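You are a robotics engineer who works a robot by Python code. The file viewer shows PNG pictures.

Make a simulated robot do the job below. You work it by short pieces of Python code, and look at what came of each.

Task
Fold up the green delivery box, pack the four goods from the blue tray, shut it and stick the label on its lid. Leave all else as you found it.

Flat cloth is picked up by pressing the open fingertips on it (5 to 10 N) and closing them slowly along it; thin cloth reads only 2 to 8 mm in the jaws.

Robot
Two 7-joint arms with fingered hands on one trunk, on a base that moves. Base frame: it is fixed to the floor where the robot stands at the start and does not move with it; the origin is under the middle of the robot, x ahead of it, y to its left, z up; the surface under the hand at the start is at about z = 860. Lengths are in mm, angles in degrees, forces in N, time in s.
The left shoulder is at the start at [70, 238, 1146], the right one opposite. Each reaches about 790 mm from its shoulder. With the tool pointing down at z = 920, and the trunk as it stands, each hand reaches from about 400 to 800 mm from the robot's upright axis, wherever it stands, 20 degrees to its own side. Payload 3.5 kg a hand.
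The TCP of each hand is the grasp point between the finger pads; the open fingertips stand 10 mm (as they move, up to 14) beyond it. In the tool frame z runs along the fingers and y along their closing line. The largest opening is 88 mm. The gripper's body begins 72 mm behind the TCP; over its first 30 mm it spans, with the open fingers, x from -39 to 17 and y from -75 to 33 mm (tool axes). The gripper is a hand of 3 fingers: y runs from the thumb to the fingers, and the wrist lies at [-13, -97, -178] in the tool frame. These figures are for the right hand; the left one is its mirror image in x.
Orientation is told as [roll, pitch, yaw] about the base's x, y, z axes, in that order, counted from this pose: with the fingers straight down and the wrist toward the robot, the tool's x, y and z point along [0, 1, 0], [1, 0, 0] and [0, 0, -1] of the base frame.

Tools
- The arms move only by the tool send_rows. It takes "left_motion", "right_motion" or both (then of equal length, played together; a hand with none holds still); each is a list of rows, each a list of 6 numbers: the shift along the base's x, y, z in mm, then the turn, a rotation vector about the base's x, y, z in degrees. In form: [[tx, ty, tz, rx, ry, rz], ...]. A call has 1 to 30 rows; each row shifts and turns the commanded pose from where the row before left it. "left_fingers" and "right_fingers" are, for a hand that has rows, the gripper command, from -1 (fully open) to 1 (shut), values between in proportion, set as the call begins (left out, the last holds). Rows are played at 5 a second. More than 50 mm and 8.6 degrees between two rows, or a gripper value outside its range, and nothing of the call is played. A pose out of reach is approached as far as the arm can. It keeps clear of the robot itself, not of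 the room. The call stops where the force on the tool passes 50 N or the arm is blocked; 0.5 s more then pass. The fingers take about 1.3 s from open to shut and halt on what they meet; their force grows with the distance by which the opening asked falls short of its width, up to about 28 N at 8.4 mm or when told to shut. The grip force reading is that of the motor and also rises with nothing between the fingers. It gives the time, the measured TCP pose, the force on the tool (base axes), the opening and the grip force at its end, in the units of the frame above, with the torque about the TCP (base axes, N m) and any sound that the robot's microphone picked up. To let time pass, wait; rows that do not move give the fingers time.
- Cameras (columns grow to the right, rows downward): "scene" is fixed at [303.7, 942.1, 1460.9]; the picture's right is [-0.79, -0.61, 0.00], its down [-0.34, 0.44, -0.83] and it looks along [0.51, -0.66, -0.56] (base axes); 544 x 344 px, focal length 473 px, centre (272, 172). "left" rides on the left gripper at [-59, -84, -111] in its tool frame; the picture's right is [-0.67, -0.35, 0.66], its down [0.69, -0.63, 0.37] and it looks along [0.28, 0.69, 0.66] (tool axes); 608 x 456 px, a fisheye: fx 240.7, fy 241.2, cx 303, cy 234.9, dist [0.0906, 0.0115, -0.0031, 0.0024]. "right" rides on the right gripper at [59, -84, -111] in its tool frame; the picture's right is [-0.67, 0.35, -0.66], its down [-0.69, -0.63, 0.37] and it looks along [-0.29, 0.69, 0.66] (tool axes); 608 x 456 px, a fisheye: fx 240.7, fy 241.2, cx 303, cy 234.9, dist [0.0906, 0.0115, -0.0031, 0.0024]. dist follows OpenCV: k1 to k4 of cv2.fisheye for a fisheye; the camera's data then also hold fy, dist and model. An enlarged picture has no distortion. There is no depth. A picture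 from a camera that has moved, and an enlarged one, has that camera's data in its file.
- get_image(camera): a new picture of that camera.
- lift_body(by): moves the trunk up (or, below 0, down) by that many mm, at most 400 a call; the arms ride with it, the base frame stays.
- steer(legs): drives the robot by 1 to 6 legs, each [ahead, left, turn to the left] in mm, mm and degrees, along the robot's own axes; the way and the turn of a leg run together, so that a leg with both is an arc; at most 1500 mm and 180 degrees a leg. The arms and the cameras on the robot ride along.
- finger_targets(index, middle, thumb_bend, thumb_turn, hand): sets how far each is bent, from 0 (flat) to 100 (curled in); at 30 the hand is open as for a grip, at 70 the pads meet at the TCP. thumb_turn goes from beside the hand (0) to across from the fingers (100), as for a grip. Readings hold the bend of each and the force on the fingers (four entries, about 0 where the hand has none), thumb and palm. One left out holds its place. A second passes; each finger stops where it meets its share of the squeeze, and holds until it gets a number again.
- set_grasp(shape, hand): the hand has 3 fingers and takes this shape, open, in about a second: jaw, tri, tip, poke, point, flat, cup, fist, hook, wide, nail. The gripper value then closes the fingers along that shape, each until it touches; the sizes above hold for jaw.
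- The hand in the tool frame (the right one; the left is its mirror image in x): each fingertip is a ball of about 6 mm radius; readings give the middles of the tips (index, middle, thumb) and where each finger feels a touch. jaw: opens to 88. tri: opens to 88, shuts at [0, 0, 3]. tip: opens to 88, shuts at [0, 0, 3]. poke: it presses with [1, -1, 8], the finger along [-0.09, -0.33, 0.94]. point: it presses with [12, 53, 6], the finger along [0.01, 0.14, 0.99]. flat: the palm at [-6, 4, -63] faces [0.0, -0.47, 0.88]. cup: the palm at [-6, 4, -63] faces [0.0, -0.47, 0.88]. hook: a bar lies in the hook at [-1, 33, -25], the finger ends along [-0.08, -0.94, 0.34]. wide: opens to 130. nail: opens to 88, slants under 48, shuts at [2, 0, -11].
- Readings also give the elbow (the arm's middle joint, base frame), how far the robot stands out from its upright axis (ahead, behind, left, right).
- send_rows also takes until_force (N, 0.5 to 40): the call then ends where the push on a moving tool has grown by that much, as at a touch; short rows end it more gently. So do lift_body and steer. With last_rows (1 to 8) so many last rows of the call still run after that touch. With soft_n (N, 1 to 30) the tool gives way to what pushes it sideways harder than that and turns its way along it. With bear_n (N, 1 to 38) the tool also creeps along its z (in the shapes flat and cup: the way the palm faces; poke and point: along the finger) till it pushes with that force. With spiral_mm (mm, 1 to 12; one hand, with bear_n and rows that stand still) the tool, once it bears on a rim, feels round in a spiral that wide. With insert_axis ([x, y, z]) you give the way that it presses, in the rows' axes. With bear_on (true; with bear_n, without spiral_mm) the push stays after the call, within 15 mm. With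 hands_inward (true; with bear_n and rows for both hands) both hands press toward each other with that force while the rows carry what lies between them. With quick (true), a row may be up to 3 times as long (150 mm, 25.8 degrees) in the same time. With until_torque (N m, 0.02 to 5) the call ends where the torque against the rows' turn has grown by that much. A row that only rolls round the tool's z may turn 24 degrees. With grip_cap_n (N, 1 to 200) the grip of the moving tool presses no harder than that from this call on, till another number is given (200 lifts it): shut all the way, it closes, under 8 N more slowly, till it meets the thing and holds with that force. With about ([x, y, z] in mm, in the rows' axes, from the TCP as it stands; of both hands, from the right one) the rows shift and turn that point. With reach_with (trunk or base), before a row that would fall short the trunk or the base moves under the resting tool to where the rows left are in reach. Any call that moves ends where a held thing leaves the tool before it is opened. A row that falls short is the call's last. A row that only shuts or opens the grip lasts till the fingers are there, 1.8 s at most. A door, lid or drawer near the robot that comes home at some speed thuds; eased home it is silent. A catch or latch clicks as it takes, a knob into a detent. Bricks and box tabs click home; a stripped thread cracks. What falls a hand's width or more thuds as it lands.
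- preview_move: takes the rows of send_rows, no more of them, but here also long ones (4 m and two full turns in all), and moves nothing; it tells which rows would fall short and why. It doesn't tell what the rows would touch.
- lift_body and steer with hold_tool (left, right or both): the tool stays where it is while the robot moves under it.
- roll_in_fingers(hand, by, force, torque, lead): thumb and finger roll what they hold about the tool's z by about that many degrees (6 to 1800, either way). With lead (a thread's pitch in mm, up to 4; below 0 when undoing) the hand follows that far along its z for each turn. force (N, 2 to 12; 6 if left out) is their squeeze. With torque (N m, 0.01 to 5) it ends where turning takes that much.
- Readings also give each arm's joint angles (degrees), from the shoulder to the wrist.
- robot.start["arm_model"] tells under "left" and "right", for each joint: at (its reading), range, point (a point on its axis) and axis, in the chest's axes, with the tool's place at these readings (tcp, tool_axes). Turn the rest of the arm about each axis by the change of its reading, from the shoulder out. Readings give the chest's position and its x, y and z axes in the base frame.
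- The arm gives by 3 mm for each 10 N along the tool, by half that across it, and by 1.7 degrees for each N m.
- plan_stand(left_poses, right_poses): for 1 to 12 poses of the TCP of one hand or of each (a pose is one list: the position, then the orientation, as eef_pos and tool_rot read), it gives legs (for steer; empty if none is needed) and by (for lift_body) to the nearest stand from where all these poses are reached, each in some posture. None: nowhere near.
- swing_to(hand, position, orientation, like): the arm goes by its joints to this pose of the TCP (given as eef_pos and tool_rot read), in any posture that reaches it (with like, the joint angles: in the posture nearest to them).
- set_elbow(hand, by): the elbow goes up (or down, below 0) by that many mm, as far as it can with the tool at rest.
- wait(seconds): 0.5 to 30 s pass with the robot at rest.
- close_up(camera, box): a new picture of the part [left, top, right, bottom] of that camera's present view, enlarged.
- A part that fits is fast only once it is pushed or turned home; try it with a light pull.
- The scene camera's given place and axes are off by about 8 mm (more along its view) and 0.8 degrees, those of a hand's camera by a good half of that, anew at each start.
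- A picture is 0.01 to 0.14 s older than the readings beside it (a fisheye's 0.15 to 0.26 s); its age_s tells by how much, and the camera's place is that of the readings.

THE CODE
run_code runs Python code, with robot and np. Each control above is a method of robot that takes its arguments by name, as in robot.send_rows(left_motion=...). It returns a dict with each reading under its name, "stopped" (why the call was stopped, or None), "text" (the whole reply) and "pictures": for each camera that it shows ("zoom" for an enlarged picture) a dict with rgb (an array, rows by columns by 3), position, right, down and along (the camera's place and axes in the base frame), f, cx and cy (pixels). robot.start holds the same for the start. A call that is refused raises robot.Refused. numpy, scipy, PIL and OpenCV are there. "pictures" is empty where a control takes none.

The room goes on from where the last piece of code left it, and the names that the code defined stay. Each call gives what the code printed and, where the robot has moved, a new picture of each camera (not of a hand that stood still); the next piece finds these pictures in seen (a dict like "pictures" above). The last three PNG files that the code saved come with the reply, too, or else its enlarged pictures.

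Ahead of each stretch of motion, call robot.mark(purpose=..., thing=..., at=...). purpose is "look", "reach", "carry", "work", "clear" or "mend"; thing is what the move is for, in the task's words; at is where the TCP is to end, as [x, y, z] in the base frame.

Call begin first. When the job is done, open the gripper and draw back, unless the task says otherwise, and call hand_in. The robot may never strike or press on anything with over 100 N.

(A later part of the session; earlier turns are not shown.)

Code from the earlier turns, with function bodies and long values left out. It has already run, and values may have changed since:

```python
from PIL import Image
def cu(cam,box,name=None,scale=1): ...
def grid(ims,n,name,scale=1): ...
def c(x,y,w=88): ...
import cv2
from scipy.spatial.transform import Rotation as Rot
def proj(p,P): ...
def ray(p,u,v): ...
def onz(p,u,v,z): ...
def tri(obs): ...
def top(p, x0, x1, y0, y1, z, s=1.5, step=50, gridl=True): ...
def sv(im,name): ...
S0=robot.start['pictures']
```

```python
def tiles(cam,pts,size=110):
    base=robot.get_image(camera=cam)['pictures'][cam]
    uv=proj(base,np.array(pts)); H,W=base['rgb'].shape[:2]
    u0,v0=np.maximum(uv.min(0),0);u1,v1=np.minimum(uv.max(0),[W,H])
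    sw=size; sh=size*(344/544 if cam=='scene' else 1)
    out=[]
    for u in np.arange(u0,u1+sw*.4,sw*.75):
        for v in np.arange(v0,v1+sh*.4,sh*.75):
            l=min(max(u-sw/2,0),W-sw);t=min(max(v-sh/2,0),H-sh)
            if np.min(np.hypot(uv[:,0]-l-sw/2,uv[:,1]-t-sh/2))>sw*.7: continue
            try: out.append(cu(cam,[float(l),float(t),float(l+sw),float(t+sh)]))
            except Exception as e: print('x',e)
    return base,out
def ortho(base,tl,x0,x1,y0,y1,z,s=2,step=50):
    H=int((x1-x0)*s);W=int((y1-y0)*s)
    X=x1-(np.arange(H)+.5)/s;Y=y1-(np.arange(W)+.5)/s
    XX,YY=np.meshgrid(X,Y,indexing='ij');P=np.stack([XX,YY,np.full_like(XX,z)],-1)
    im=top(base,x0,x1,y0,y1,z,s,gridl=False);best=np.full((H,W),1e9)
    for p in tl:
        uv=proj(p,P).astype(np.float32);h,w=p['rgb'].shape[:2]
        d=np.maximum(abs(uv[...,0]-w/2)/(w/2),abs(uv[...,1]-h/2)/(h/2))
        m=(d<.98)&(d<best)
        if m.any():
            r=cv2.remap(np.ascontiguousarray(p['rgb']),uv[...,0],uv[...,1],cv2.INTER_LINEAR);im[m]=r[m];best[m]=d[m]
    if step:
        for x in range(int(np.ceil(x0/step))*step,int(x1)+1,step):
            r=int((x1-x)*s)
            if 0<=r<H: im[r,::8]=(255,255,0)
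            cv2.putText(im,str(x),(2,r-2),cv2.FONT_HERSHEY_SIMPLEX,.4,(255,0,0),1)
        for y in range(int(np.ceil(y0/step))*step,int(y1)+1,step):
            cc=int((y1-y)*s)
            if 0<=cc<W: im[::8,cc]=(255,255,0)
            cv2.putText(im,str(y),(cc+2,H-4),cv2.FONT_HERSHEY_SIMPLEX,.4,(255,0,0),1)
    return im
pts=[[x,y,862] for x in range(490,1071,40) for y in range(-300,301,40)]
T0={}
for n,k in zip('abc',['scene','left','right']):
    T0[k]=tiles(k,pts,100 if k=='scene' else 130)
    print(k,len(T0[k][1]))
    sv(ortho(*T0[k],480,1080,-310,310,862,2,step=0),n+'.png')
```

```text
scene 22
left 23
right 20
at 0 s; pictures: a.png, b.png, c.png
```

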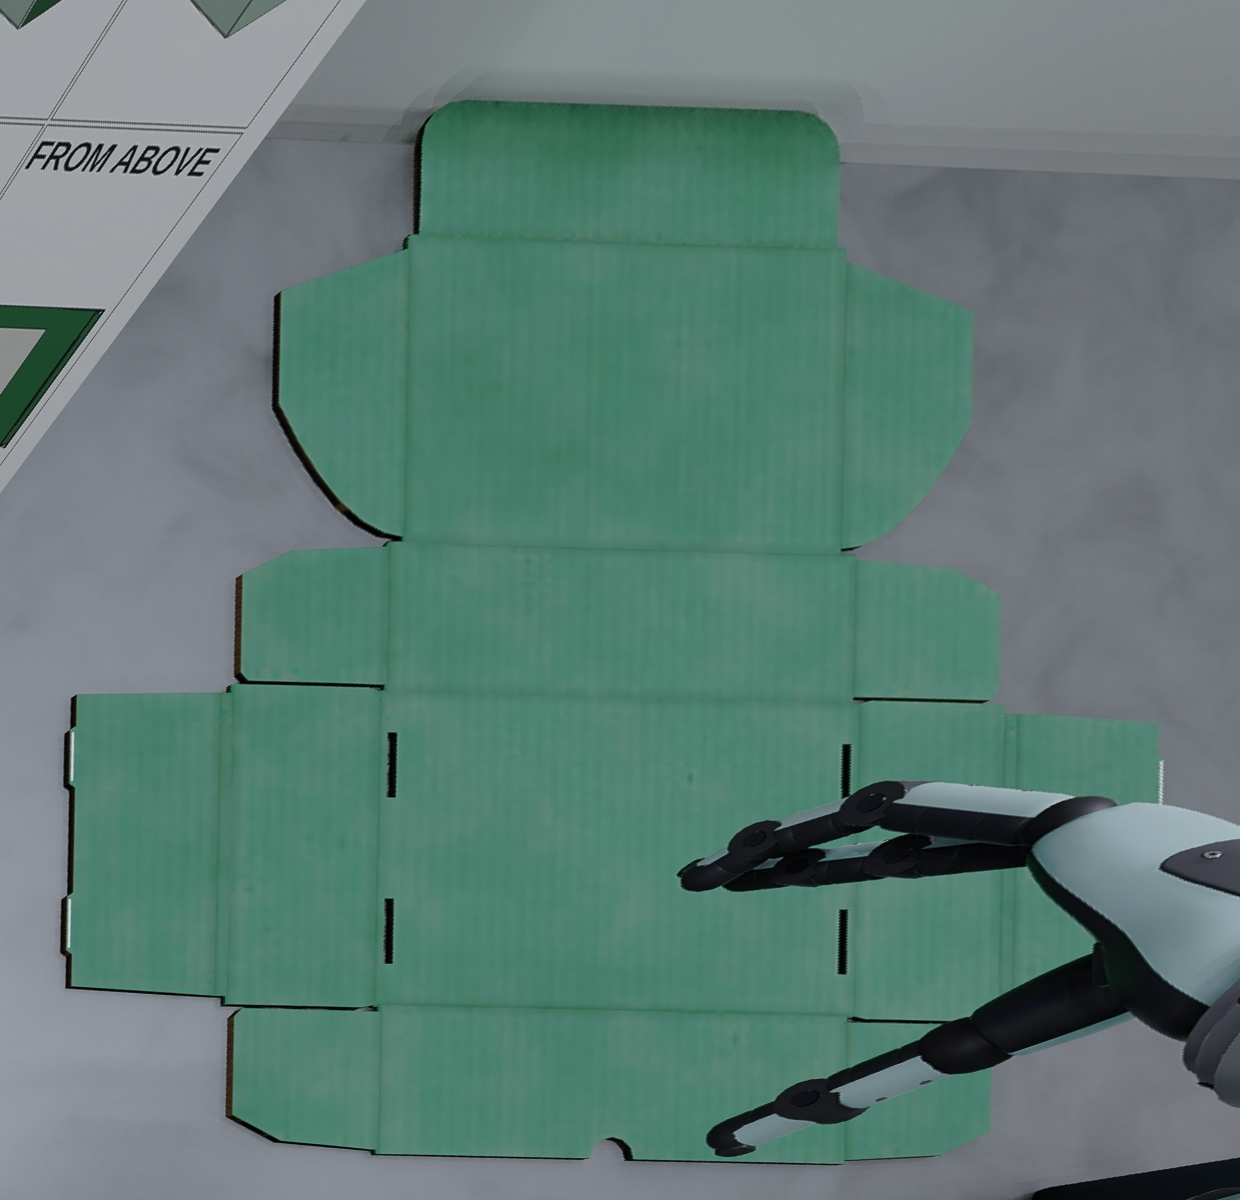

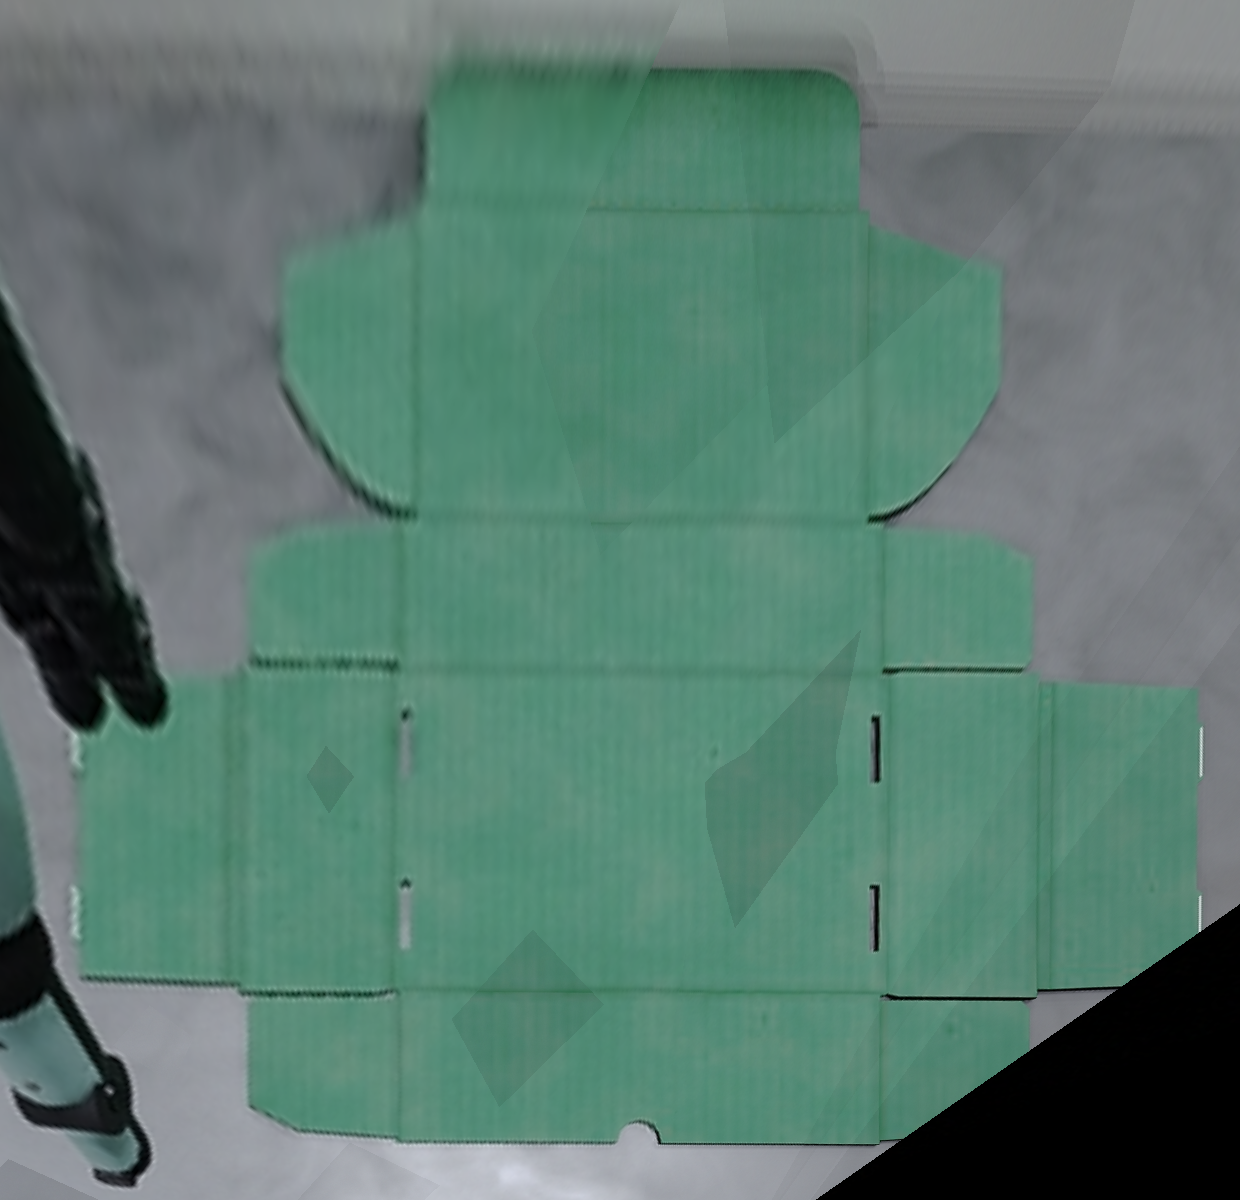

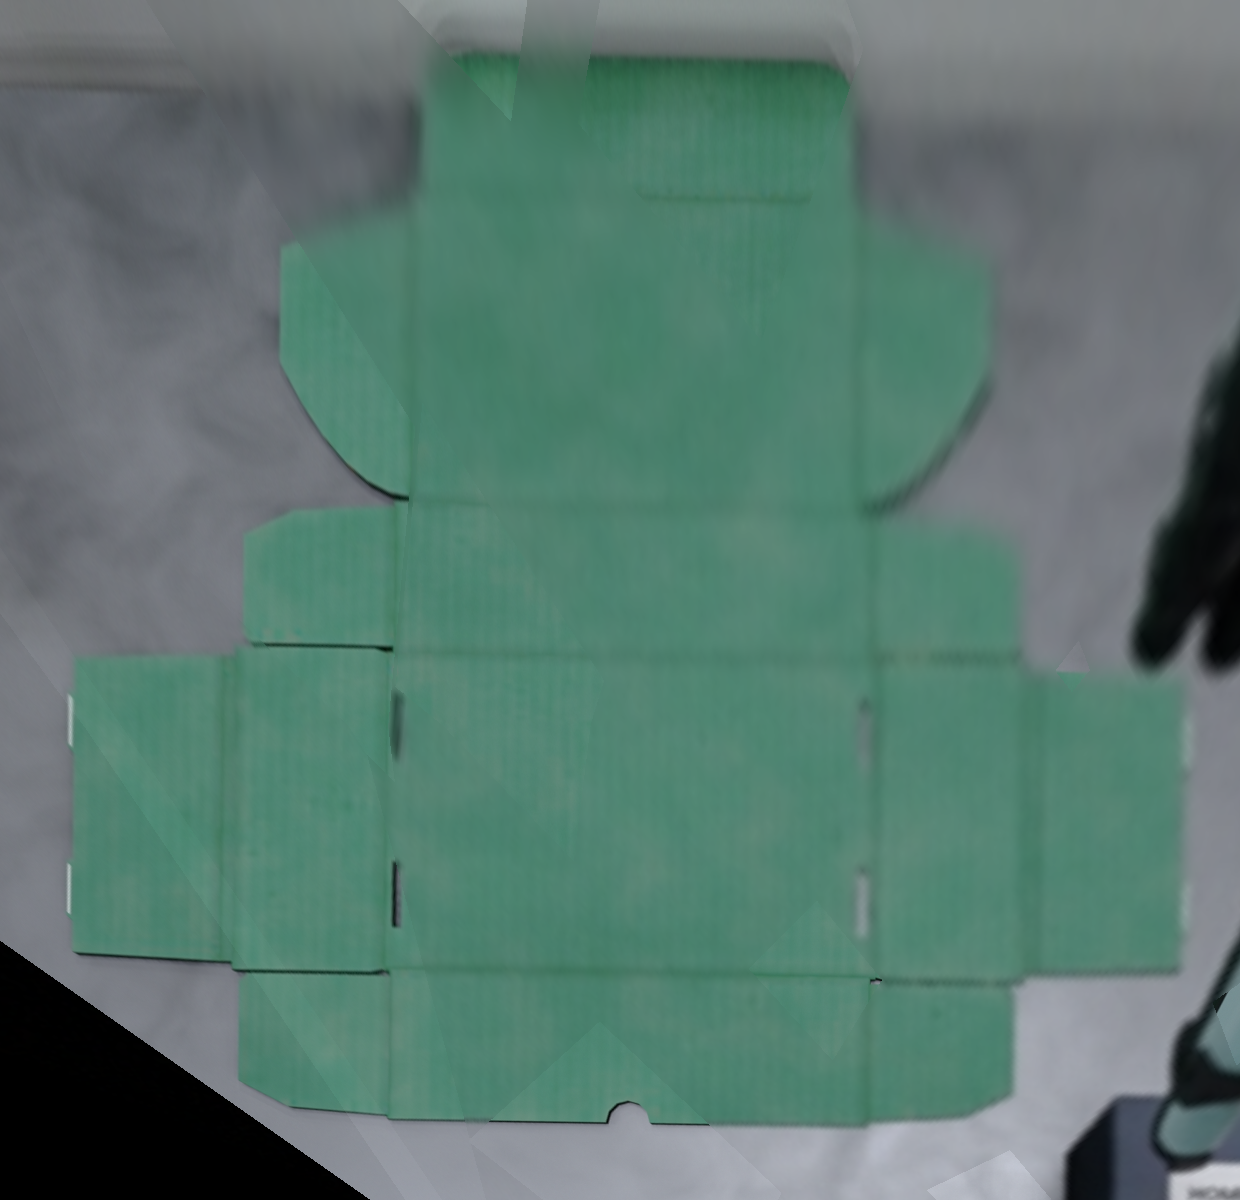

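```python
from scipy.optimize import least_squares
np.set_printoptions(precision=1,suppress=True,linewidth=160)
R0=np.array([[0,1,0],[1,0,0],[0,0,-1.]]).T
def RM(rpy): return Rot.from_euler('xyz',rpy,degrees=True).as_matrix()@R0
def RPY(R): return Rot.from_matrix(R@R0.T).as_euler('xyz',degrees=True)
def rv(v): return Rot.from_rotvec(np.radians(np.asarray(v,float))).as_matrix()
AM=robot.start['arm_model']
def fk(h,q):
    m=AM[h];R=np.eye(3);t=np.zeros(3);pts=[];ax=[]
    for i in range(7):
        a=np.array(m['axis'][i]);a/=np.linalg.norm(a);p=np.array(m['point'][i])
        pts.append(R@p+t);ax.append(R@a)
        Ri=rv(a*(q[i]-m['at'][i]));t=R@(p-Ri@p)+t;R=R@Ri
    return R@np.array(m['tcp'])+t,R@np.array(m['tool_axes']).T,np.array(pts),np.array(ax)
for h in ['left','right']:
    p,R,pts,ax=fk(h,np.zeros(7));print(h,p);print(pts);print(np.round(ax,2).tolist())
grid([cu('left',[325,330,385,390])['rgb'],cu('left',[258,205,318,265])['rgb'],cu('scene',[440,145,485,173])['rgb'],cu('scene',[390,130,435,158])['rgb']],2,'a.png',1.1)
```

```text
left [   9.   228.  -786.8]
[[  36.2  174.1    0.6]
 [  36.2  241.4    0.6]
 [  36.5  241.4  -89.7]
 [  66.1  241.1 -300.4]
 [  37.5  241.1 -392. ]
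 [  38.1  240.9 -586.4]
 [  38.2  240.8 -641.4]]
[[0.0, -0.96, -0.29], [1.0, -0.0, 0.0], [-0.0, 0.0, 1.0], [-0.0, -1.0, 0.0], [-0.0, 0.0, 1.0], [-0.0, -0.87, 0.5], [-0.0, 0.0, 1.0]]
right [   9.  -227.3 -786.3]
[[  36.1 -172.     1. ]
 [  36.1 -239.4    1.1]
 [  36.3 -239.4  -89.3]
 [  65.9 -239.7 -299.9]
 [  37.3 -239.7 -391.5]
 [  37.9 -239.8 -585.9]
 [  38.1 -239.9 -640.9]]
[[-0.0, -0.96, 0.3], [-1.0, 0.0, -0.0], [0.0, -0.0, -1.0], [-0.0, -1.0, 0.0], [0.0, -0.0, -1.0], [0.0, -0.87, -0.5], [0.0, -0.0, -1.0]]
at 0 s; pictures: a.png
```

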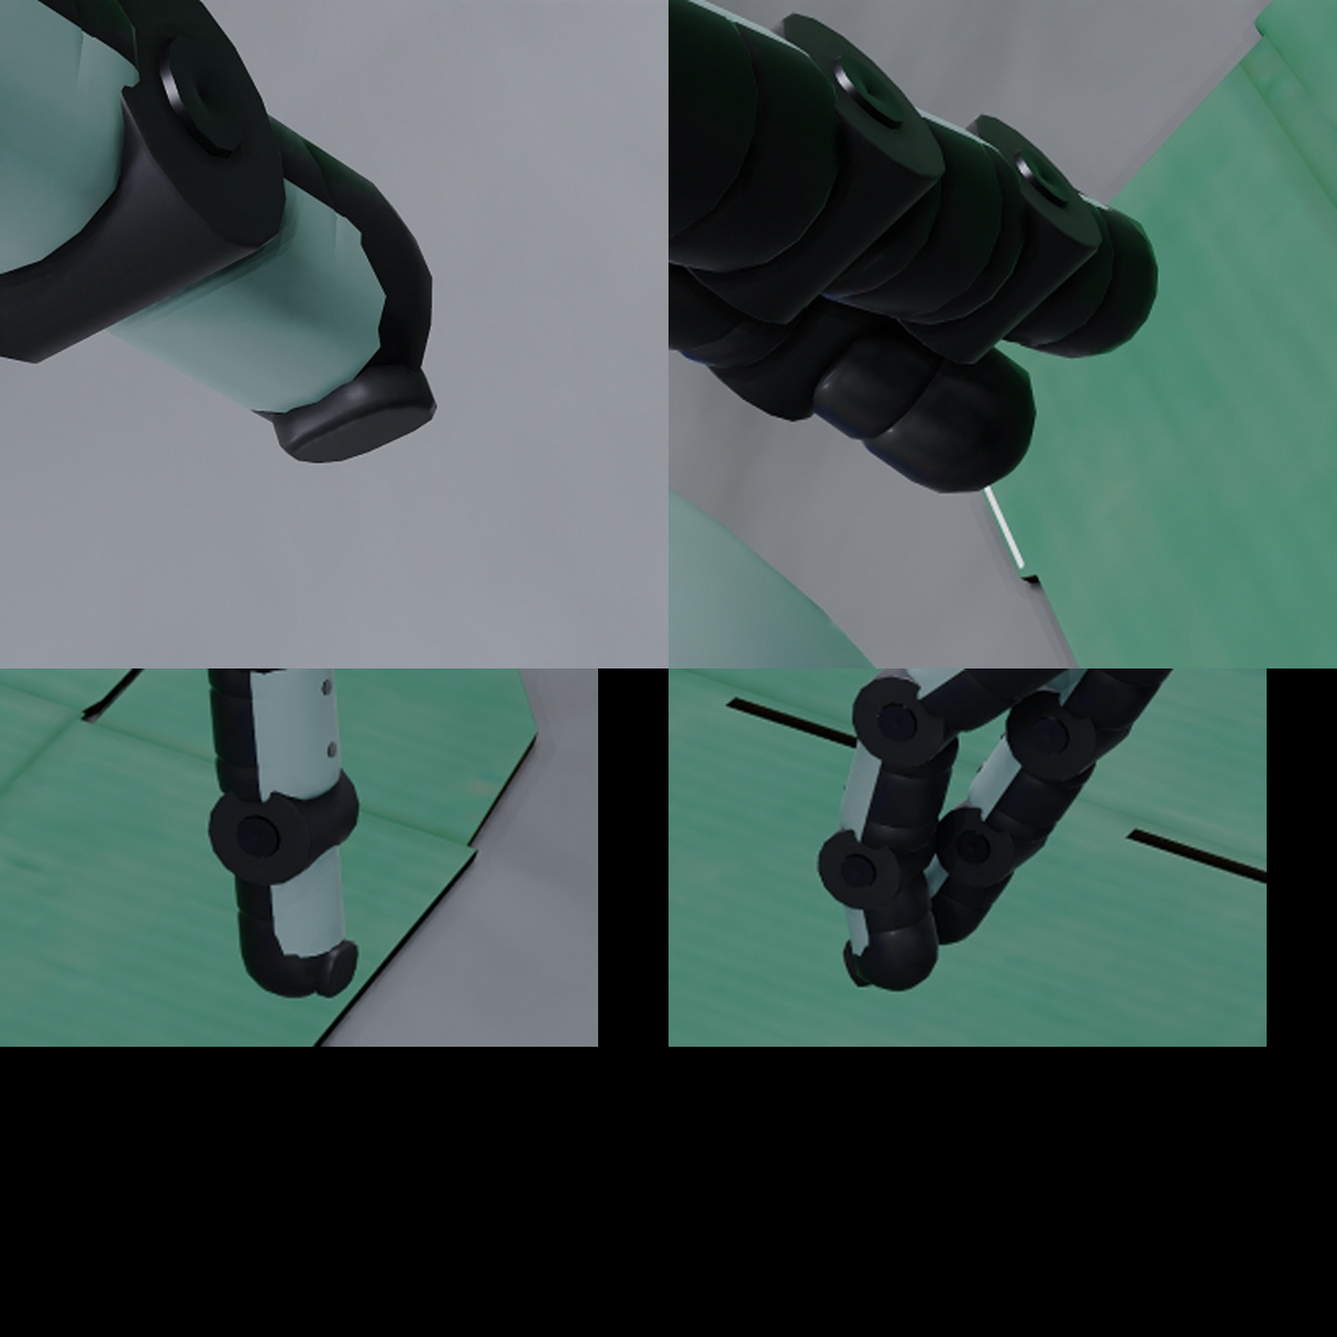

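```python
def o2w(c,r): return np.array([1080-r/2,310-c/2,862.])
F0={'scene':dict(P1=(77,695),P2=(71,987),P3=(232,1115),P4=(278,1140),P5=(243,575),P6=(293,550),P7=(281,292),P8=(279,405),P9=(974,314),P10=(971,427),P11=(1000,594),P12=(1159,724),P13=(990,1131),P14=(941,1156),LB=(392.5,765),LF=(389,931),RF=(843,942),N=(609,1138),cLB=(385,690),cLF=(378,1005),cRB=(855,701),cRF=(849,1015),bL=(388,543),bR=(856,553),tL=(410,236),tR=(846,249)),
'left':dict(P2=(81,975),P3=(249,1105),P4=(297,1130),P9=(1002,269),P10=(1000,386),P11=(1032,558),P12=(1198,688),LB=(405.5,742),LF=(405,914),RB=(876,748),RF=(874.5,918),N=(638,1121),cRB=(884,673),cRF=(882,993),cLF=(398,989),tR=(868,211)),
'right':dict(P1=(76,657),P2=(74,952),P3=(238,1080),P4=(290,1106),P5=(245,535),P6=(293,511),P7=(282,249),P8=(280,359),P13=(1014,1094),P14=(966,1118),LB=(397.5,726),LF=(396.5,894),RB=(864,735),RF=(862.5,903),N=(629,1101),cLB=(392,652),cLF=(389,969),cRF=(871,976))}
OBS=[]  # (cam, pic-without-rgb, feature, uv)
def strip(p): return {k:v for k,v in p.items() if k!='rgb'}
for k in F0:
    for f,(c_,r_) in F0[k].items(): OBS.append((k,strip(T0[k][0]),f,proj(T0[k][0],o2w(c_,r_))))
CAL={k:np.zeros(6) for k in F0}
def fix(p,cam,cal=None):
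    c=CAL[cam] if cal is None else cal
    # correction is constant in the frame of the full picture
    A=np.array([p['right'],p['down'],p['along']],float).T if 'A0' not in p else p['A0']
    Rw=A@rv(c[3:])@A.T;q=dict(p)
    q['position']=np.asarray(p['position'])+A@c[:3]
    for k in ['right','down','along']: q[k]=Rw@np.asarray(p[k])
    return q
def BA(OBS,z0=863,zs=3,verbose=True):
    names=sorted({o[2] for o in OBS});cams=['scene','left','right']
    X0=[]
    for n in names:
        o=[o for o in OBS if o[2]==n][0];X0.append(onz(o[1],*o[3],z0)[:2])
    x0=np.r_[np.zeros(18),z0,np.ravel(X0)]
    def res(x):
        out=[]
        for cam,p,f,uv in OBS:
            i=cams.index(cam);j=names.index(f)
            out+=list((proj(fix(p,cam,x[6*i:6*i+6]),np.r_[x[19+2*j:21+2*j],x[18]])-uv)/.4)
        out+=list(x[:6]/[5,5,8,.5,.5,.5])+list(x[6:12]/[2.8,2.8,2.8,.3,.3,.3])+list(x[12:18]/[2.8,2.8,2.8,.3,.3,.3])+[(x[18]-z0)/zs]
        return np.array(out)
    s=least_squares(res,x0,loss='soft_l1');x=s.x
    for i,cam in enumerate(cams): CAL[cam]=x[6*i:6*i+6]
    PT={n:x[19+2*j:21+2*j] for j,n in enumerate(names)}
    if verbose: print({k:np.round(v,2).tolist() for k,v in CAL.items()},'z',x[18],'rms',np.sqrt(np.mean(s.fun**2)));print({k:np.round(v,1).tolist() for k,v in PT.items()})
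    return PT,x[18]
PT,ZB=BA(OBS)
LAST=robot.start
def chest(r=None):
    r=r or LAST
    return np.array(r['chest position']),np.array(r['chest axes']).T
def ik(h,P,R,q0,ch=None,w=0.02):
    c,C=ch or chest();Pc=C.T@(np.asarray(P)-c);Rc=C.T@R
    rg=np.array(AM[h]['range']);q0=np.clip(q0,rg[:,0]+1,rg[:,1]-1)
    def res(q):
        p,Rr,_,_=fk(h,q)
        return np.r_[p-Pc,np.degrees(Rot.from_matrix(Rr@Rc.T).as_rotvec())*3,w*(q-q0)]
    s=least_squares(res,q0,bounds=(rg[:,0],rg[:,1]),max_nfev=40)
    pts=fk(h,s.x)[2]@C.T+c
    return s.x,np.linalg.norm(s.fun[:6]),pts
qA=np.array([93.5,78.1,-70.3,123.6,-137.2,89.4,-134.7]);qL=np.array(LAST['left_joint angles'])
qB=np.array([50,45,-35,100,20,-90,0.])
for nm,P,rpy in [('front',[520,50,875],[0,0,0]),('fronttilt',[520,50,875],[0,-20,0]),('front2',[650,50,930],[0,0,0]),('side',[665,250,875],[0,0,-90]),('side tilt',[665,250,875],[-20,0,-90]),('side45',[665,250,875],[0,0,-45]),('lid',[910,150,875],[0,0,-90]),('lid0',[940,130,875],[0,0,0]),('top',[700,130,1080],[0,0,0])]:
    for q0 in [qA,qB,qL]:
        q,e,pts=ik('left',P,RM(rpy),q0);print(nm,q,round(e,1),'elbow',pts[3])
```

```text
{'scene': [-0.04, -2.26, 1.62, 0.14, -0.3, -0.62], 'left': [-1.34, -1.42, 5.7, -0.06, 0.18, 0.11], 'right': [-0.92, 3.49, -4.16, -0.01, 0.01, -0.39]} z 862.7749854516061 rms 0.4534474426484727
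{'LB': [708.3, 108.6], 'LF': [624.6, 108.9], 'N': [522.6, -6.2], 'P1': [740.8, 267.7], 'P10': [882.4, -183.6], 'P11': [798.6, -199.7], 'P12': [734.7, -281.6], 'P13': [527.4, -198.6], 'P14': [515.1, -174.6], 'P2': [594.8, 268.5], 'P3': [531.1, 186.2], 'P4': [518.8, 162.2], 'P5': [802.1, 184.7], 'P6': [814.3, 160.7], 'P7': [944.3, 167.1], 'P8': [888.3, 167.1], 'P9': [939.3, -184.4], 'RB': [705.7, -123.0], 'RF': [622.2, -122.5], 'bL': [819.4, 111.5], 'bR': [817.9, -126.1], 'cLB': [745.2, 112.0], 'cLF': [587.6, 112.6], 'cRB': [743.0, -127.1], 'cRF': [585.6, -126.6], 'tL': [973.3, 102.7], 'tR': [969.8, -119.0]}
front [  84.5   41.4  -83.3  105.7 -164.    90.2 -114.8] 0.0 elbow [ 359.3  334.9 1119.4]
front [  36.5   -7.7  -14.2  103.7   25.9 -119.5   61.3] 0.0 elbow [214.3 171.  887.9]
front [  37.8   -3.3  -17.6  103.8   31.  -121.1   67. ] 0.0 elbow [224.6 190.9 889.5]
fronttilt [ 131.9    8.7 -147.   111.9 -164.    64.   -29.5] 1.9 elbow [ 328.9  120.2 1288.1]
fronttilt [ 25.9  -1.3 -25.5 111.9   4.6 -93.4  57.7] 0.0 elbow [170.3 208.5 860.3]
fronttilt [ 31.9   9.7 -33.4 112.2  13.3 -99.5  72.9] 0.0 elbow [205.2 257.4 874.7]
front2 [  90.9   33.3  -77.8   72.  -145.9   77.1 -135.2] 0.0 elbow [ 374.2  285.2 1141.1]
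front2 [  63.8    3.7  -12.2   70.7   36.2 -105.9   61.5] 0.0 elbow [326.9 194.6 989.6]
front2 [  63.1   -1.1   -5.3   70.7   29.5 -105.8   56.3] 0.0 elbow [319.3 174.8 984.2]
side [  87.8   31.7 -115.3   11.4 -162.   -93.   -76.2] 19.8 elbow [ 369.4  289.5 1105.4]
side [  81.    29.6  -32.4   11.1  119.4 -101.   -67.8] 19.9 elbow [ 369.2  289.2 1104.4]
side [  81.6   22.9   44.    11.2   46.8 -108.5  -68.8] 19.9 elbow [ 369.2  289.6 1104.5]
side tilt [  89.1   30.7 -126.1   11.2 -150.5 -100.6  -62.8] 59.7 elbow [ 370.2  286.3 1107.1]
side tilt [  82.1   29.9  -42.2   11.1  130.3 -107.8  -53.7] 59.7 elbow [ 370.1  286.2 1106.3]
side tilt [  81.4   23.5   30.3   11.1   62.2 -116.2  -52.8] 59.8 elbow [ 370.1  286.7 1106.6]
side45 [ 100.6   56.4 -120.4   78.5  -90.3   12.3 -172. ] 46.8 elbow [ 333.1  387.4 1204.1]
side45 [ 58.9  28.6  -4.   54.1  79.7 -91.4 -14.2] 0.0 elbow [ 322.2  330.4 1004.7]
side45 [  61.3   14.6   25.1   54.3   58.1 -104.   -20.5] 0.0 elbow [330.  271.7 992.8]
lid [  91.3   20.  -125.8   11.2 -163.9  -43.1  -93.2] 181.5 elbow [ 373.8  228.9 1101.8]
lid [ 85.4  20.1 -56.7  11.2 121.6 -47.4 -83. ] 181.5 elbow [ 373.7  229.  1101.2]
lid [ 84.1  12.4  36.5  11.1  34.7 -56.3 -85.5] 181.5 elbow [ 373.7  229.5 1101.4]
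lid0 [  87.1   14.9  -80.8   11.3 -119.5   22.7 -149.6] 153.8 elbow [ 369.5  199.3 1090.7]
lid0 [ 86.2  14.7 -71.1  11.2  63.8 -23.7  40.7] 153.9 elbow [ 369.5  199.2 1090.6]
lid0 [ 82.9  11.  -16.   11.   20.3 -27.3  29.9] 154.0 elbow [ 369.4  199.1 1090.8]
top [ 102.4   40.1  -72.3   57.3 -131.1   82.5 -161.5] 0.0 elbow [ 366.6  300.2 1214.2]
top [  83.8   14.3   -2.6   56.2   48.6 -113.4   54.1] 0.0 elbow [ 373.7  220.3 1103.2]
top [  84.     9.1    7.5   56.3   38.8 -114.3   49.2] 0.0 elbow [ 370.9  198.8 1098.1]
at 0 s; pictures: none, as the robot has not moved
```

```python
def cuf(cam,box,base=None):
    base=base or robot.get_image(camera=cam)['pictures'][cam]
    p=cu(cam,box);p['A0']=np.array([base['right'],base['down'],base['along']],float).T
    return fix(p,cam)
def tool(h,r=None):
    r=r or LAST
    return np.array(r[h+'_eef_pos'],float),RM(r[h+'_tool_rot'])
def planeview(p,O,ex,ey,a0,a1,b0,b1,s=4,step=20):
    A=a0+(np.arange(int((a1-a0)*s))+.5)/s;B=b0+(np.arange(int((b1-b0)*s))+.5)/s
    AA,BB=np.meshgrid(A,B);P=O+AA[...,None]*ex+BB[...,None]*ey
    uv=proj(p,P).astype(np.float32);im=cv2.remap(np.ascontiguousarray(p['rgb']),uv[...,0],uv[...,1],cv2.INTER_CUBIC)
    if step:
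        for a in range(int(np.ceil(a0/step))*step,int(a1),step):
            c_=int((a-a0)*s);im[::6,c_]=(255,255,0);cv2.putText(im,str(a),(c_+2,12),cv2.FONT_HERSHEY_SIMPLEX,.4,(255,0,0),1)
        for b in range(int(np.ceil(b0/step))*step,int(b1),step):
            r_=int((b-b0)*s);im[r_,::6]=(255,255,0);cv2.putText(im,str(b),(2,r_-2),cv2.FONT_HERSHEY_SIMPLEX,.4,(255,0,0),1)
    return im
p=cuf('scene',[385,40,544,200]);P,R=tool('left')
sv(planeview(p,P,-R[:,1],R[:,2],-80,180,-260,30),'a.png')
sv(cu('scene',[400,0,544,230])['rgb'],'b.png')
grid([cu('scene',[110,230,380,344])['rgb'],cu('scene',[420,200,544,344])['rgb']],2,'c.png',1.3)
for poses in ([[900,160,872,0,0,-90]],[[860,150,872,0,0,-45]],[[665,250,872,0,0,-90]]):
    print(robot.plan_stand(left_poses=poses)['text'])
```

```text
legs: [[150.0, 300.0, 0.0], [0.0, 0.0, -90.0]]
by: 0.0
legs: [[75.0, 150.0, 0.0], [0.0, 0.0, -60.0]]
by: -100.0
legs: [[75.0, 75.0, 0.0]]
by: -200.0
at 0 s; pictures: scene, a.png, b.png, c.png
```

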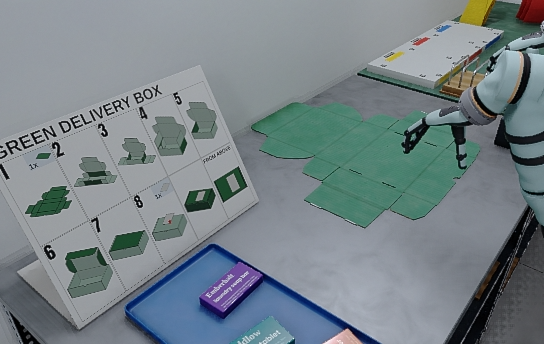

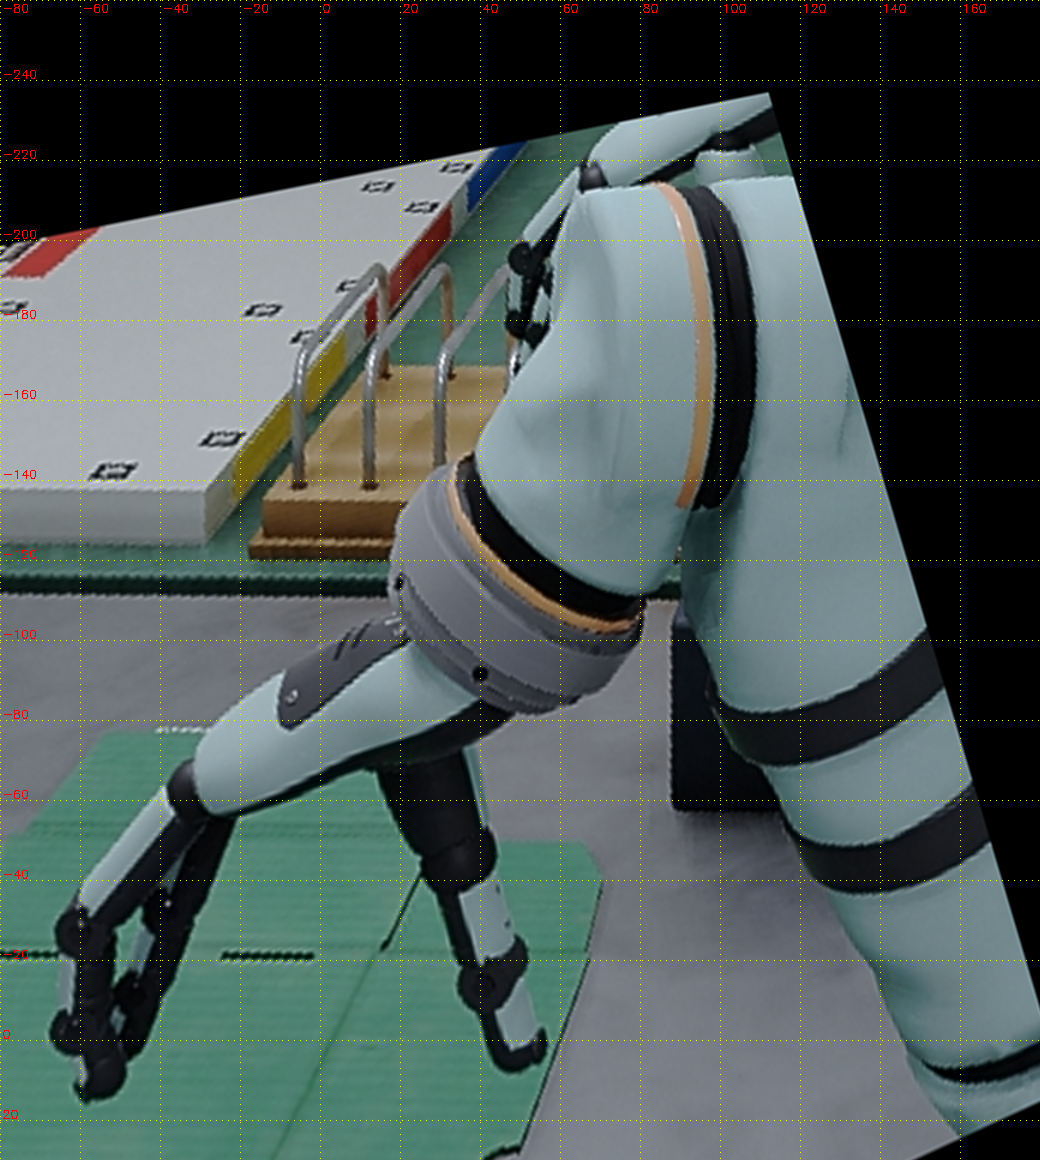

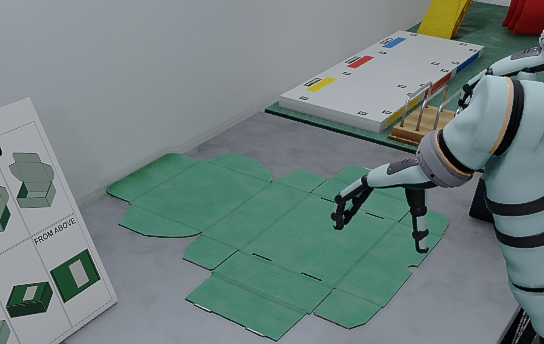

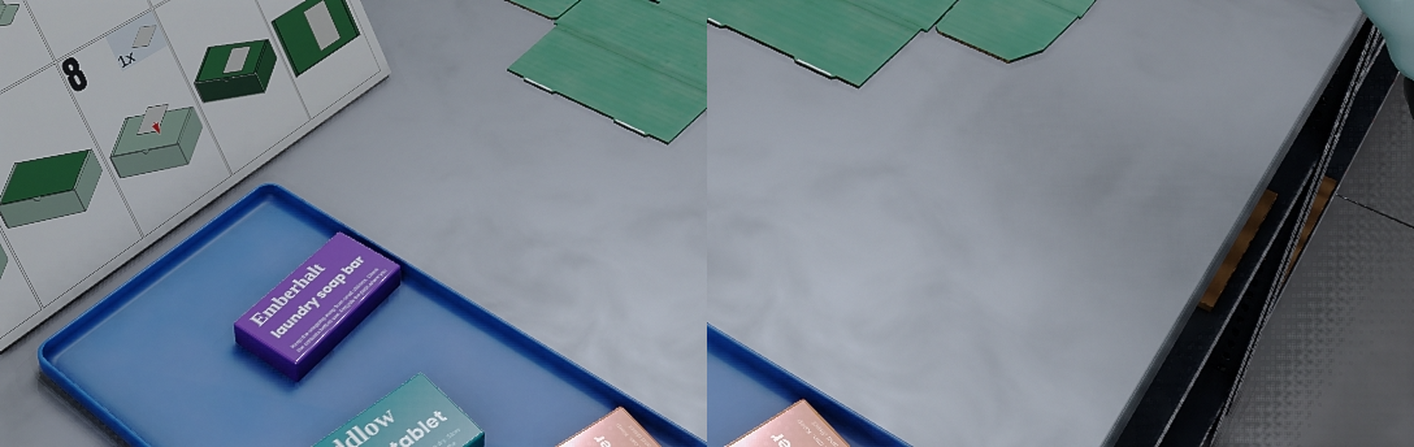

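```python
pa=cuf('right',[0,290,150,440]);pb=cuf('left',[460,340,580,456]);pc=cuf('scene',[470,70,530,108])
grid([pa['rgb'],pb['rgb']],2,'a.png',1.1)
pd=cuf('right',[150,300,350,456]);sv(pd['rgb'],'b.png')
pe=cuf('scene',[470,110,544,160]);sv(pe['rgb'],'c.png')
print(pd['rgb'].shape)
```

```text
(608, 608, 3)
at 0 s; pictures: a.png, b.png, c.png
```

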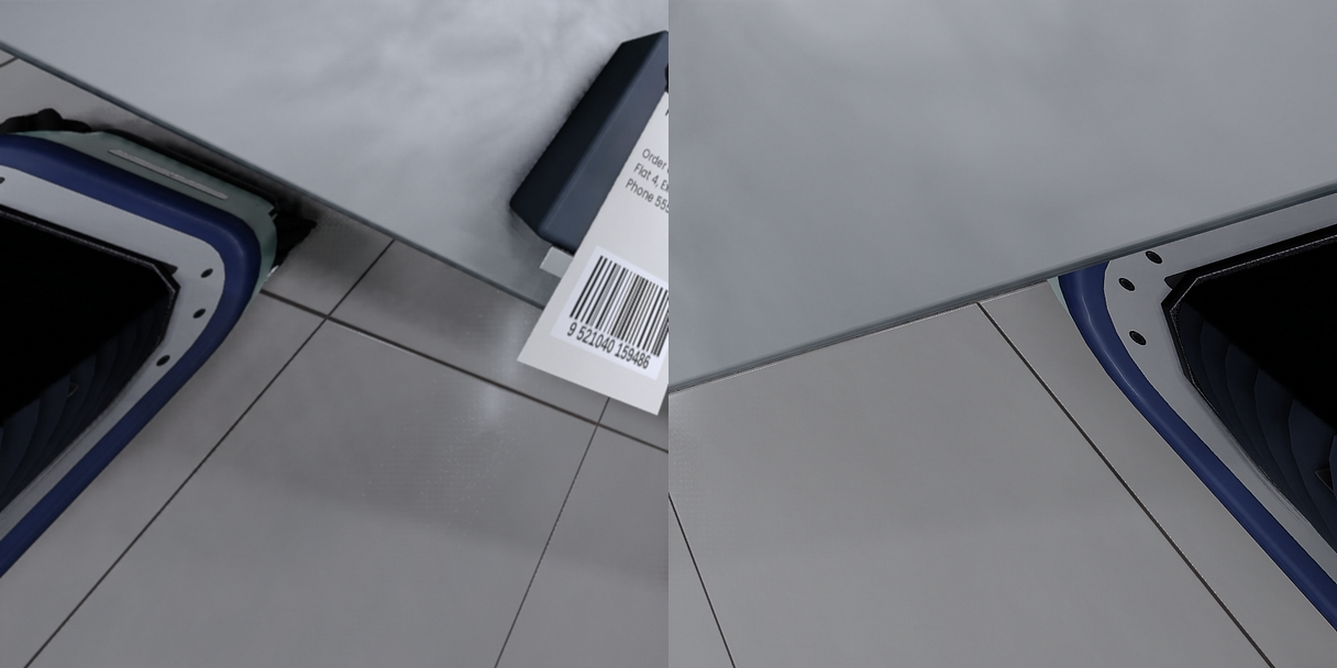

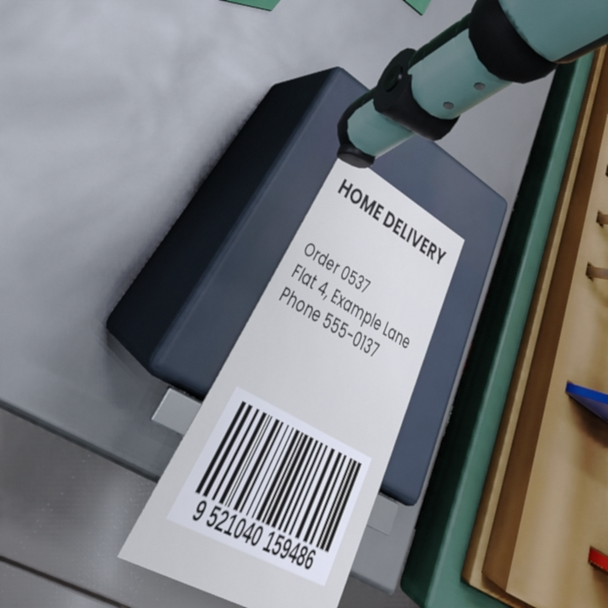

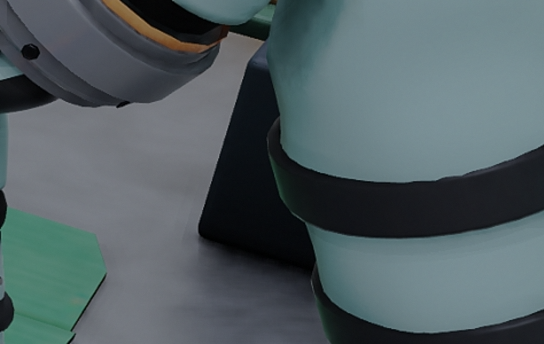

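```python
print('disp bottom',onz(pd,275,84,860),onz(pd,107,325,860))
for z in (920,930,940,950):
    print(z,[onz(pd,*uv,z)[:2].tolist() and np.round(onz(pd,*uv,z)[:2]).tolist() for uv in [(337,68),(152,372),(415,504),(506,200),(338,158),(464,241),(118,556),(335,625)]])
print('table edge',onz(pd,0,402,860),onz(pd,150,478,860),onz(pb,0,350,860),onz(pb,600,165,860))
for z in (0,100,200,250): print(z,onz(pa,180/1.1,150/1.1,z),onz(pa,315/1.1,225/1.1,z),onz(pa,170/1.1,190/1.1,z))
def swivel(h,pts):
    S=pts[1];W=pts[5];E=pts[3];n=(W-S)/np.linalg.norm(W-S)
    d=np.array([0,0,-1.]);d-=n*(d@n);d/=np.linalg.norm(d);o=np.cross(n,d)*(1 if h=='left' else -1)
    e=E-S;return np.degrees(np.arctan2(e@o,e@d))
def iks(h,P,R,sw,q0,ch=None):
    c,C=ch or chest();Pc=C.T@(np.asarray(P)-c);Rc=C.T@R
    rg=np.array(AM[h]['range']);q0=np.clip(q0,rg[:,0]+1,rg[:,1]-1)
    def res(q):
        p,Rr,pts,_=fk(h,q)
        return np.r_[p-Pc,np.degrees(Rot.from_matrix(Rr@Rc.T).as_rotvec())*3,.1*(swivel(h,pts@C.T+c)-sw)]
    s=least_squares(res,q0,bounds=(rg[:,0],rg[:,1]),max_nfev=40)
    pts=fk(h,s.x)[2]@C.T+c
    return s.x,np.linalg.norm(s.fun[:6]),pts
print(swivel('left',fk('left',qL)[2]@chest()[1].T+chest()[0]),swivel('right',fk('right',qA)[2]@chest()[1].T+chest()[0]))
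def scan(h,P,R,ch=None,seeds=None,sws=(20,45,70,95)):
    for nm,q0 in (seeds or [('B',np.array([50,40,-35,90,70,-95,40.])),('A',qA)]):
        for sw in sws:
            q,e,pts=iks(h,P,R,sw,q0,ch);print('  ',nm,sw,np.round(q).astype(int),'err',round(e,1),'elbow',np.round(pts[3]).astype(int),round(swivel(h,pts)))
for h,P,rpy in [('left',[665,30,872],[0,0,-30]),('left',[510,160,872],[0,0,-30]),('left',[530,160,872],[0,0,-60]),('right',[370,60,865],[0,0,0]),('right',[370,60,865],[0,0,30]),('right',[490,60,925],[0,0,0])]:
    print(h,P,rpy);scan(h,P,RM(rpy))
```

```text
disp bottom [ 499.1 -226.1  860. ] [ 391.5 -226.1  860. ]
920 [[502.0, -230.0], [390.0, -231.0], [390.0, -352.0], [503.0, -351.0], [472.0, -252.0], [475.0, -333.0], [355.0, -252.0], [358.0, -334.0]]
930 [[498.0, -226.0], [391.0, -227.0], [391.0, -343.0], [499.0, -343.0], [469.0, -248.0], [472.0, -325.0], [358.0, -247.0], [360.0, -326.0]]
940 [[494.0, -223.0], [392.0, -224.0], [392.0, -334.0], [495.0, -334.0], [467.0, -243.0], [469.0, -317.0], [360.0, -243.0], [362.0, -318.0]]
950 [[490.0, -219.0], [392.0, -220.0], [393.0, -326.0], [491.0, -325.0], [464.0, -239.0], [467.0, -310.0], [362.0, -238.0], [364.0, -310.0]]
table edge [ 363.2 -210.3  860. ] [ 361.1 -274.6  860. ] [372.7 280.6 860. ] [369.8  68.7 860. ]
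0 [226.5  51.7   0. ] [ 209.9 -185.4    0. ] [185.9  12.5   0. ]
100 [242.1  34.7 100. ] [ 227.  -181.8  100. ] [205.1  -1.1 100. ]
200 [257.8  17.7 200. ] [ 244.1 -178.3  200. ] [224.2 -14.7 200. ]
250 [265.6   9.2 250. ] [ 252.7 -176.6  250. ] [233.8 -21.5 250. ]
-15.824849354155683 97.33611696653588
left [665, 30, 872] [0, 0, -30]
   B 20 [ 64   6 -12  57  47 -83  20] err 0.0 elbow [330 204 993] 20
   B 45 [ 68  16 -34  57  62 -75  28] err 0.0 elbow [ 346  243 1019] 45
   B 70 [ 76  25 -56  57  75 -64  34] err 0.0 elbow [ 362  267 1061] 70
   B 95 [ 87  29 -81  58  88 -50  37] err 0.0 elbow [ 373  271 1111] 95
   A 20 [  83   28  -72   58 -127   55 -172] err 1.2 elbow [ 369  273 1092] 86
   A 45 [  83   28  -72   58 -126   55 -172] err 0.8 elbow [ 370  273 1094] 87
   A 70 [  83   28  -73   58 -125   54 -172] err 0.3 elbow [ 370  272 1096] 88
   A 95 [  87   29  -81   58 -119   50 -169] err 0.0 elbow [ 373  271 1111] 95
left [510, 160, 872] [0, 0, -30]
   B 20 [  32   17   -6  111   66 -113   34] err 0.0 elbow [213 309 887] 20
   B 45 [ 36  37 -22 112  70 -97  43] err 0.0 elbow [230 390 938] 45
   B 70 [ 48  54 -42 112  71 -77  51] err 0.0 elbow [ 254  442 1019] 70
   B 95 [ 70  66 -73 113  68 -57  60] err 0.0 elbow [ 281  454 1116] 95
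   A 20 [  48   55  -43  112 -152   77 -172] err 0.3 elbow [ 254  443 1021] 70
   A 45 [  48   55  -43  112 -152   77 -172] err 0.1 elbow [ 254  443 1021] 71
   A 70 [  48   55  -43  112 -152   77 -172] err 0.0 elbow [ 254  443 1021] 71
   A 95 [  70   66  -73  113 -142   57 -150] err 0.0 elbow [ 281  455 1116] 95
left [530, 160, 872] [0, 0, -60]
   B 20 [  39   19   -2   96   87 -116    4] err 0.0 elbow [248 312 912] 20
   B 45 [ 42  37 -20  96  92 -94   4] err 0.0 elbow [256 385 957] 45
   B 70 [ 52  53 -42  97  98 -72   2] err 0.0 elbow [ 271  432 1029] 70
   B 95 [ 71  63 -72  98 104 -48  -3] err 0.0 elbow [ 291  444 1115] 95
   A 20 [ 110   59 -128  104  -93    7 -172] err 18.9 elbow [ 322  388 1245] 135
   A 45 [ 110   58 -129  104  -92    7 -172] err 18.8 elbow [ 323  386 1247] 135
   A 70 [ 111   58 -129  103  -92    6 -172] err 18.8 elbow [ 323  385 1248] 136
   A 95 [ 111   58 -130  103  -91    6 -172] err 18.8 elbow [ 324  383 1249] 136
right [370, 60, 865] [0, 0, 0]
   B 20 [  36   -3  -51  114   47 -150  117] err 0.0 elbow [ 206 -181  881] 20
   B 45 [  53    8  -62  115   73 -154  144] err 0.0 elbow [ 286 -218  934] 45
   B 70 [  72   16  -76  115   81 -138  154] err 0.0 elbow [ 346 -230 1017] 70
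   B 95 [  92   19  -91  116   83 -117  159] err 0.0 elbow [ 375 -211 1115] 95
   A 20 [ 101   18  -98  115 -164  106  -87] err 0.5 elbow [ 376 -194 1160] 106
   A 45 [ 101   18  -98  115 -164  106  -87] err 0.4 elbow [ 376 -194 1160] 107
   A 70 [ 101   18  -98  115 -164  106  -87] err 0.2 elbow [ 376 -194 1161] 107
   A 95 [ 101   18  -98  115 -164  106  -87] err 0.1 elbow [ 376 -193 1161] 107
right [370, 60, 865] [0, 0, 30]
   B 20 [  33    2  -46  120   46 -125   74] err 0.0 elbow [ 202 -214  874] 20
   B 45 [  49   16  -57  120   58 -119   92] err 0.0 elbow [ 279 -263  928] 45
   B 70 [  68   25  -73  121   62 -106  107] err 0.0 elbow [ 340 -281 1014] 70
   B 95 [ 89  28 -91 121  63 -90 119] err 0.0 elbow [ 374 -265 1115] 95
   A 20 [  98   27  -99  121 -164   81 -103] err 1.3 elbow [ 379 -246 1162] 107
   A 45 [  99   27  -99  121 -164   81 -102] err 1.0 elbow [ 379 -245 1164] 107
   A 70 [  99   27 -100  121 -164   81 -101] err 0.6 elbow [ 379 -244 1166] 108
   A 95 [ 100   27 -100  121 -164   80 -100] err 0.2 elbow [ 379 -243 1168] 108
right [490, 60, 925] [0, 0, 0]
   B 20 [  52   -6  -32   97   45 -138   97] err 0.0 elbow [ 271 -152  936] 20
   B 45 [  64    8  -46   97   65 -135  115] err 0.0 elbow [ 324 -205  983] 45
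   B 70 [  78   19  -63   98   76 -122  125] err 0.0 elbow [ 363 -235 1058] 70
   B 95 [  95   25  -82   98   82 -102  129] err 0.0 elbow [ 379 -236 1147] 95
   A 20 [  93   24  -79   98 -164  105 -117] err 0.4 elbow [ 378 -238 1137] 92
   A 45 [  93   24  -79   98 -164  104 -117] err 0.3 elbow [ 378 -238 1137] 92
   A 70 [  93   24  -80   98 -164  104 -117] err 0.1 elbow [ 378 -238 1138] 92
   A 95 [  95   25  -82   98 -162  102 -114] err 0.0 elbow [ 379 -236 1147] 95
at 0 s; pictures: none, as the robot has not moved
```

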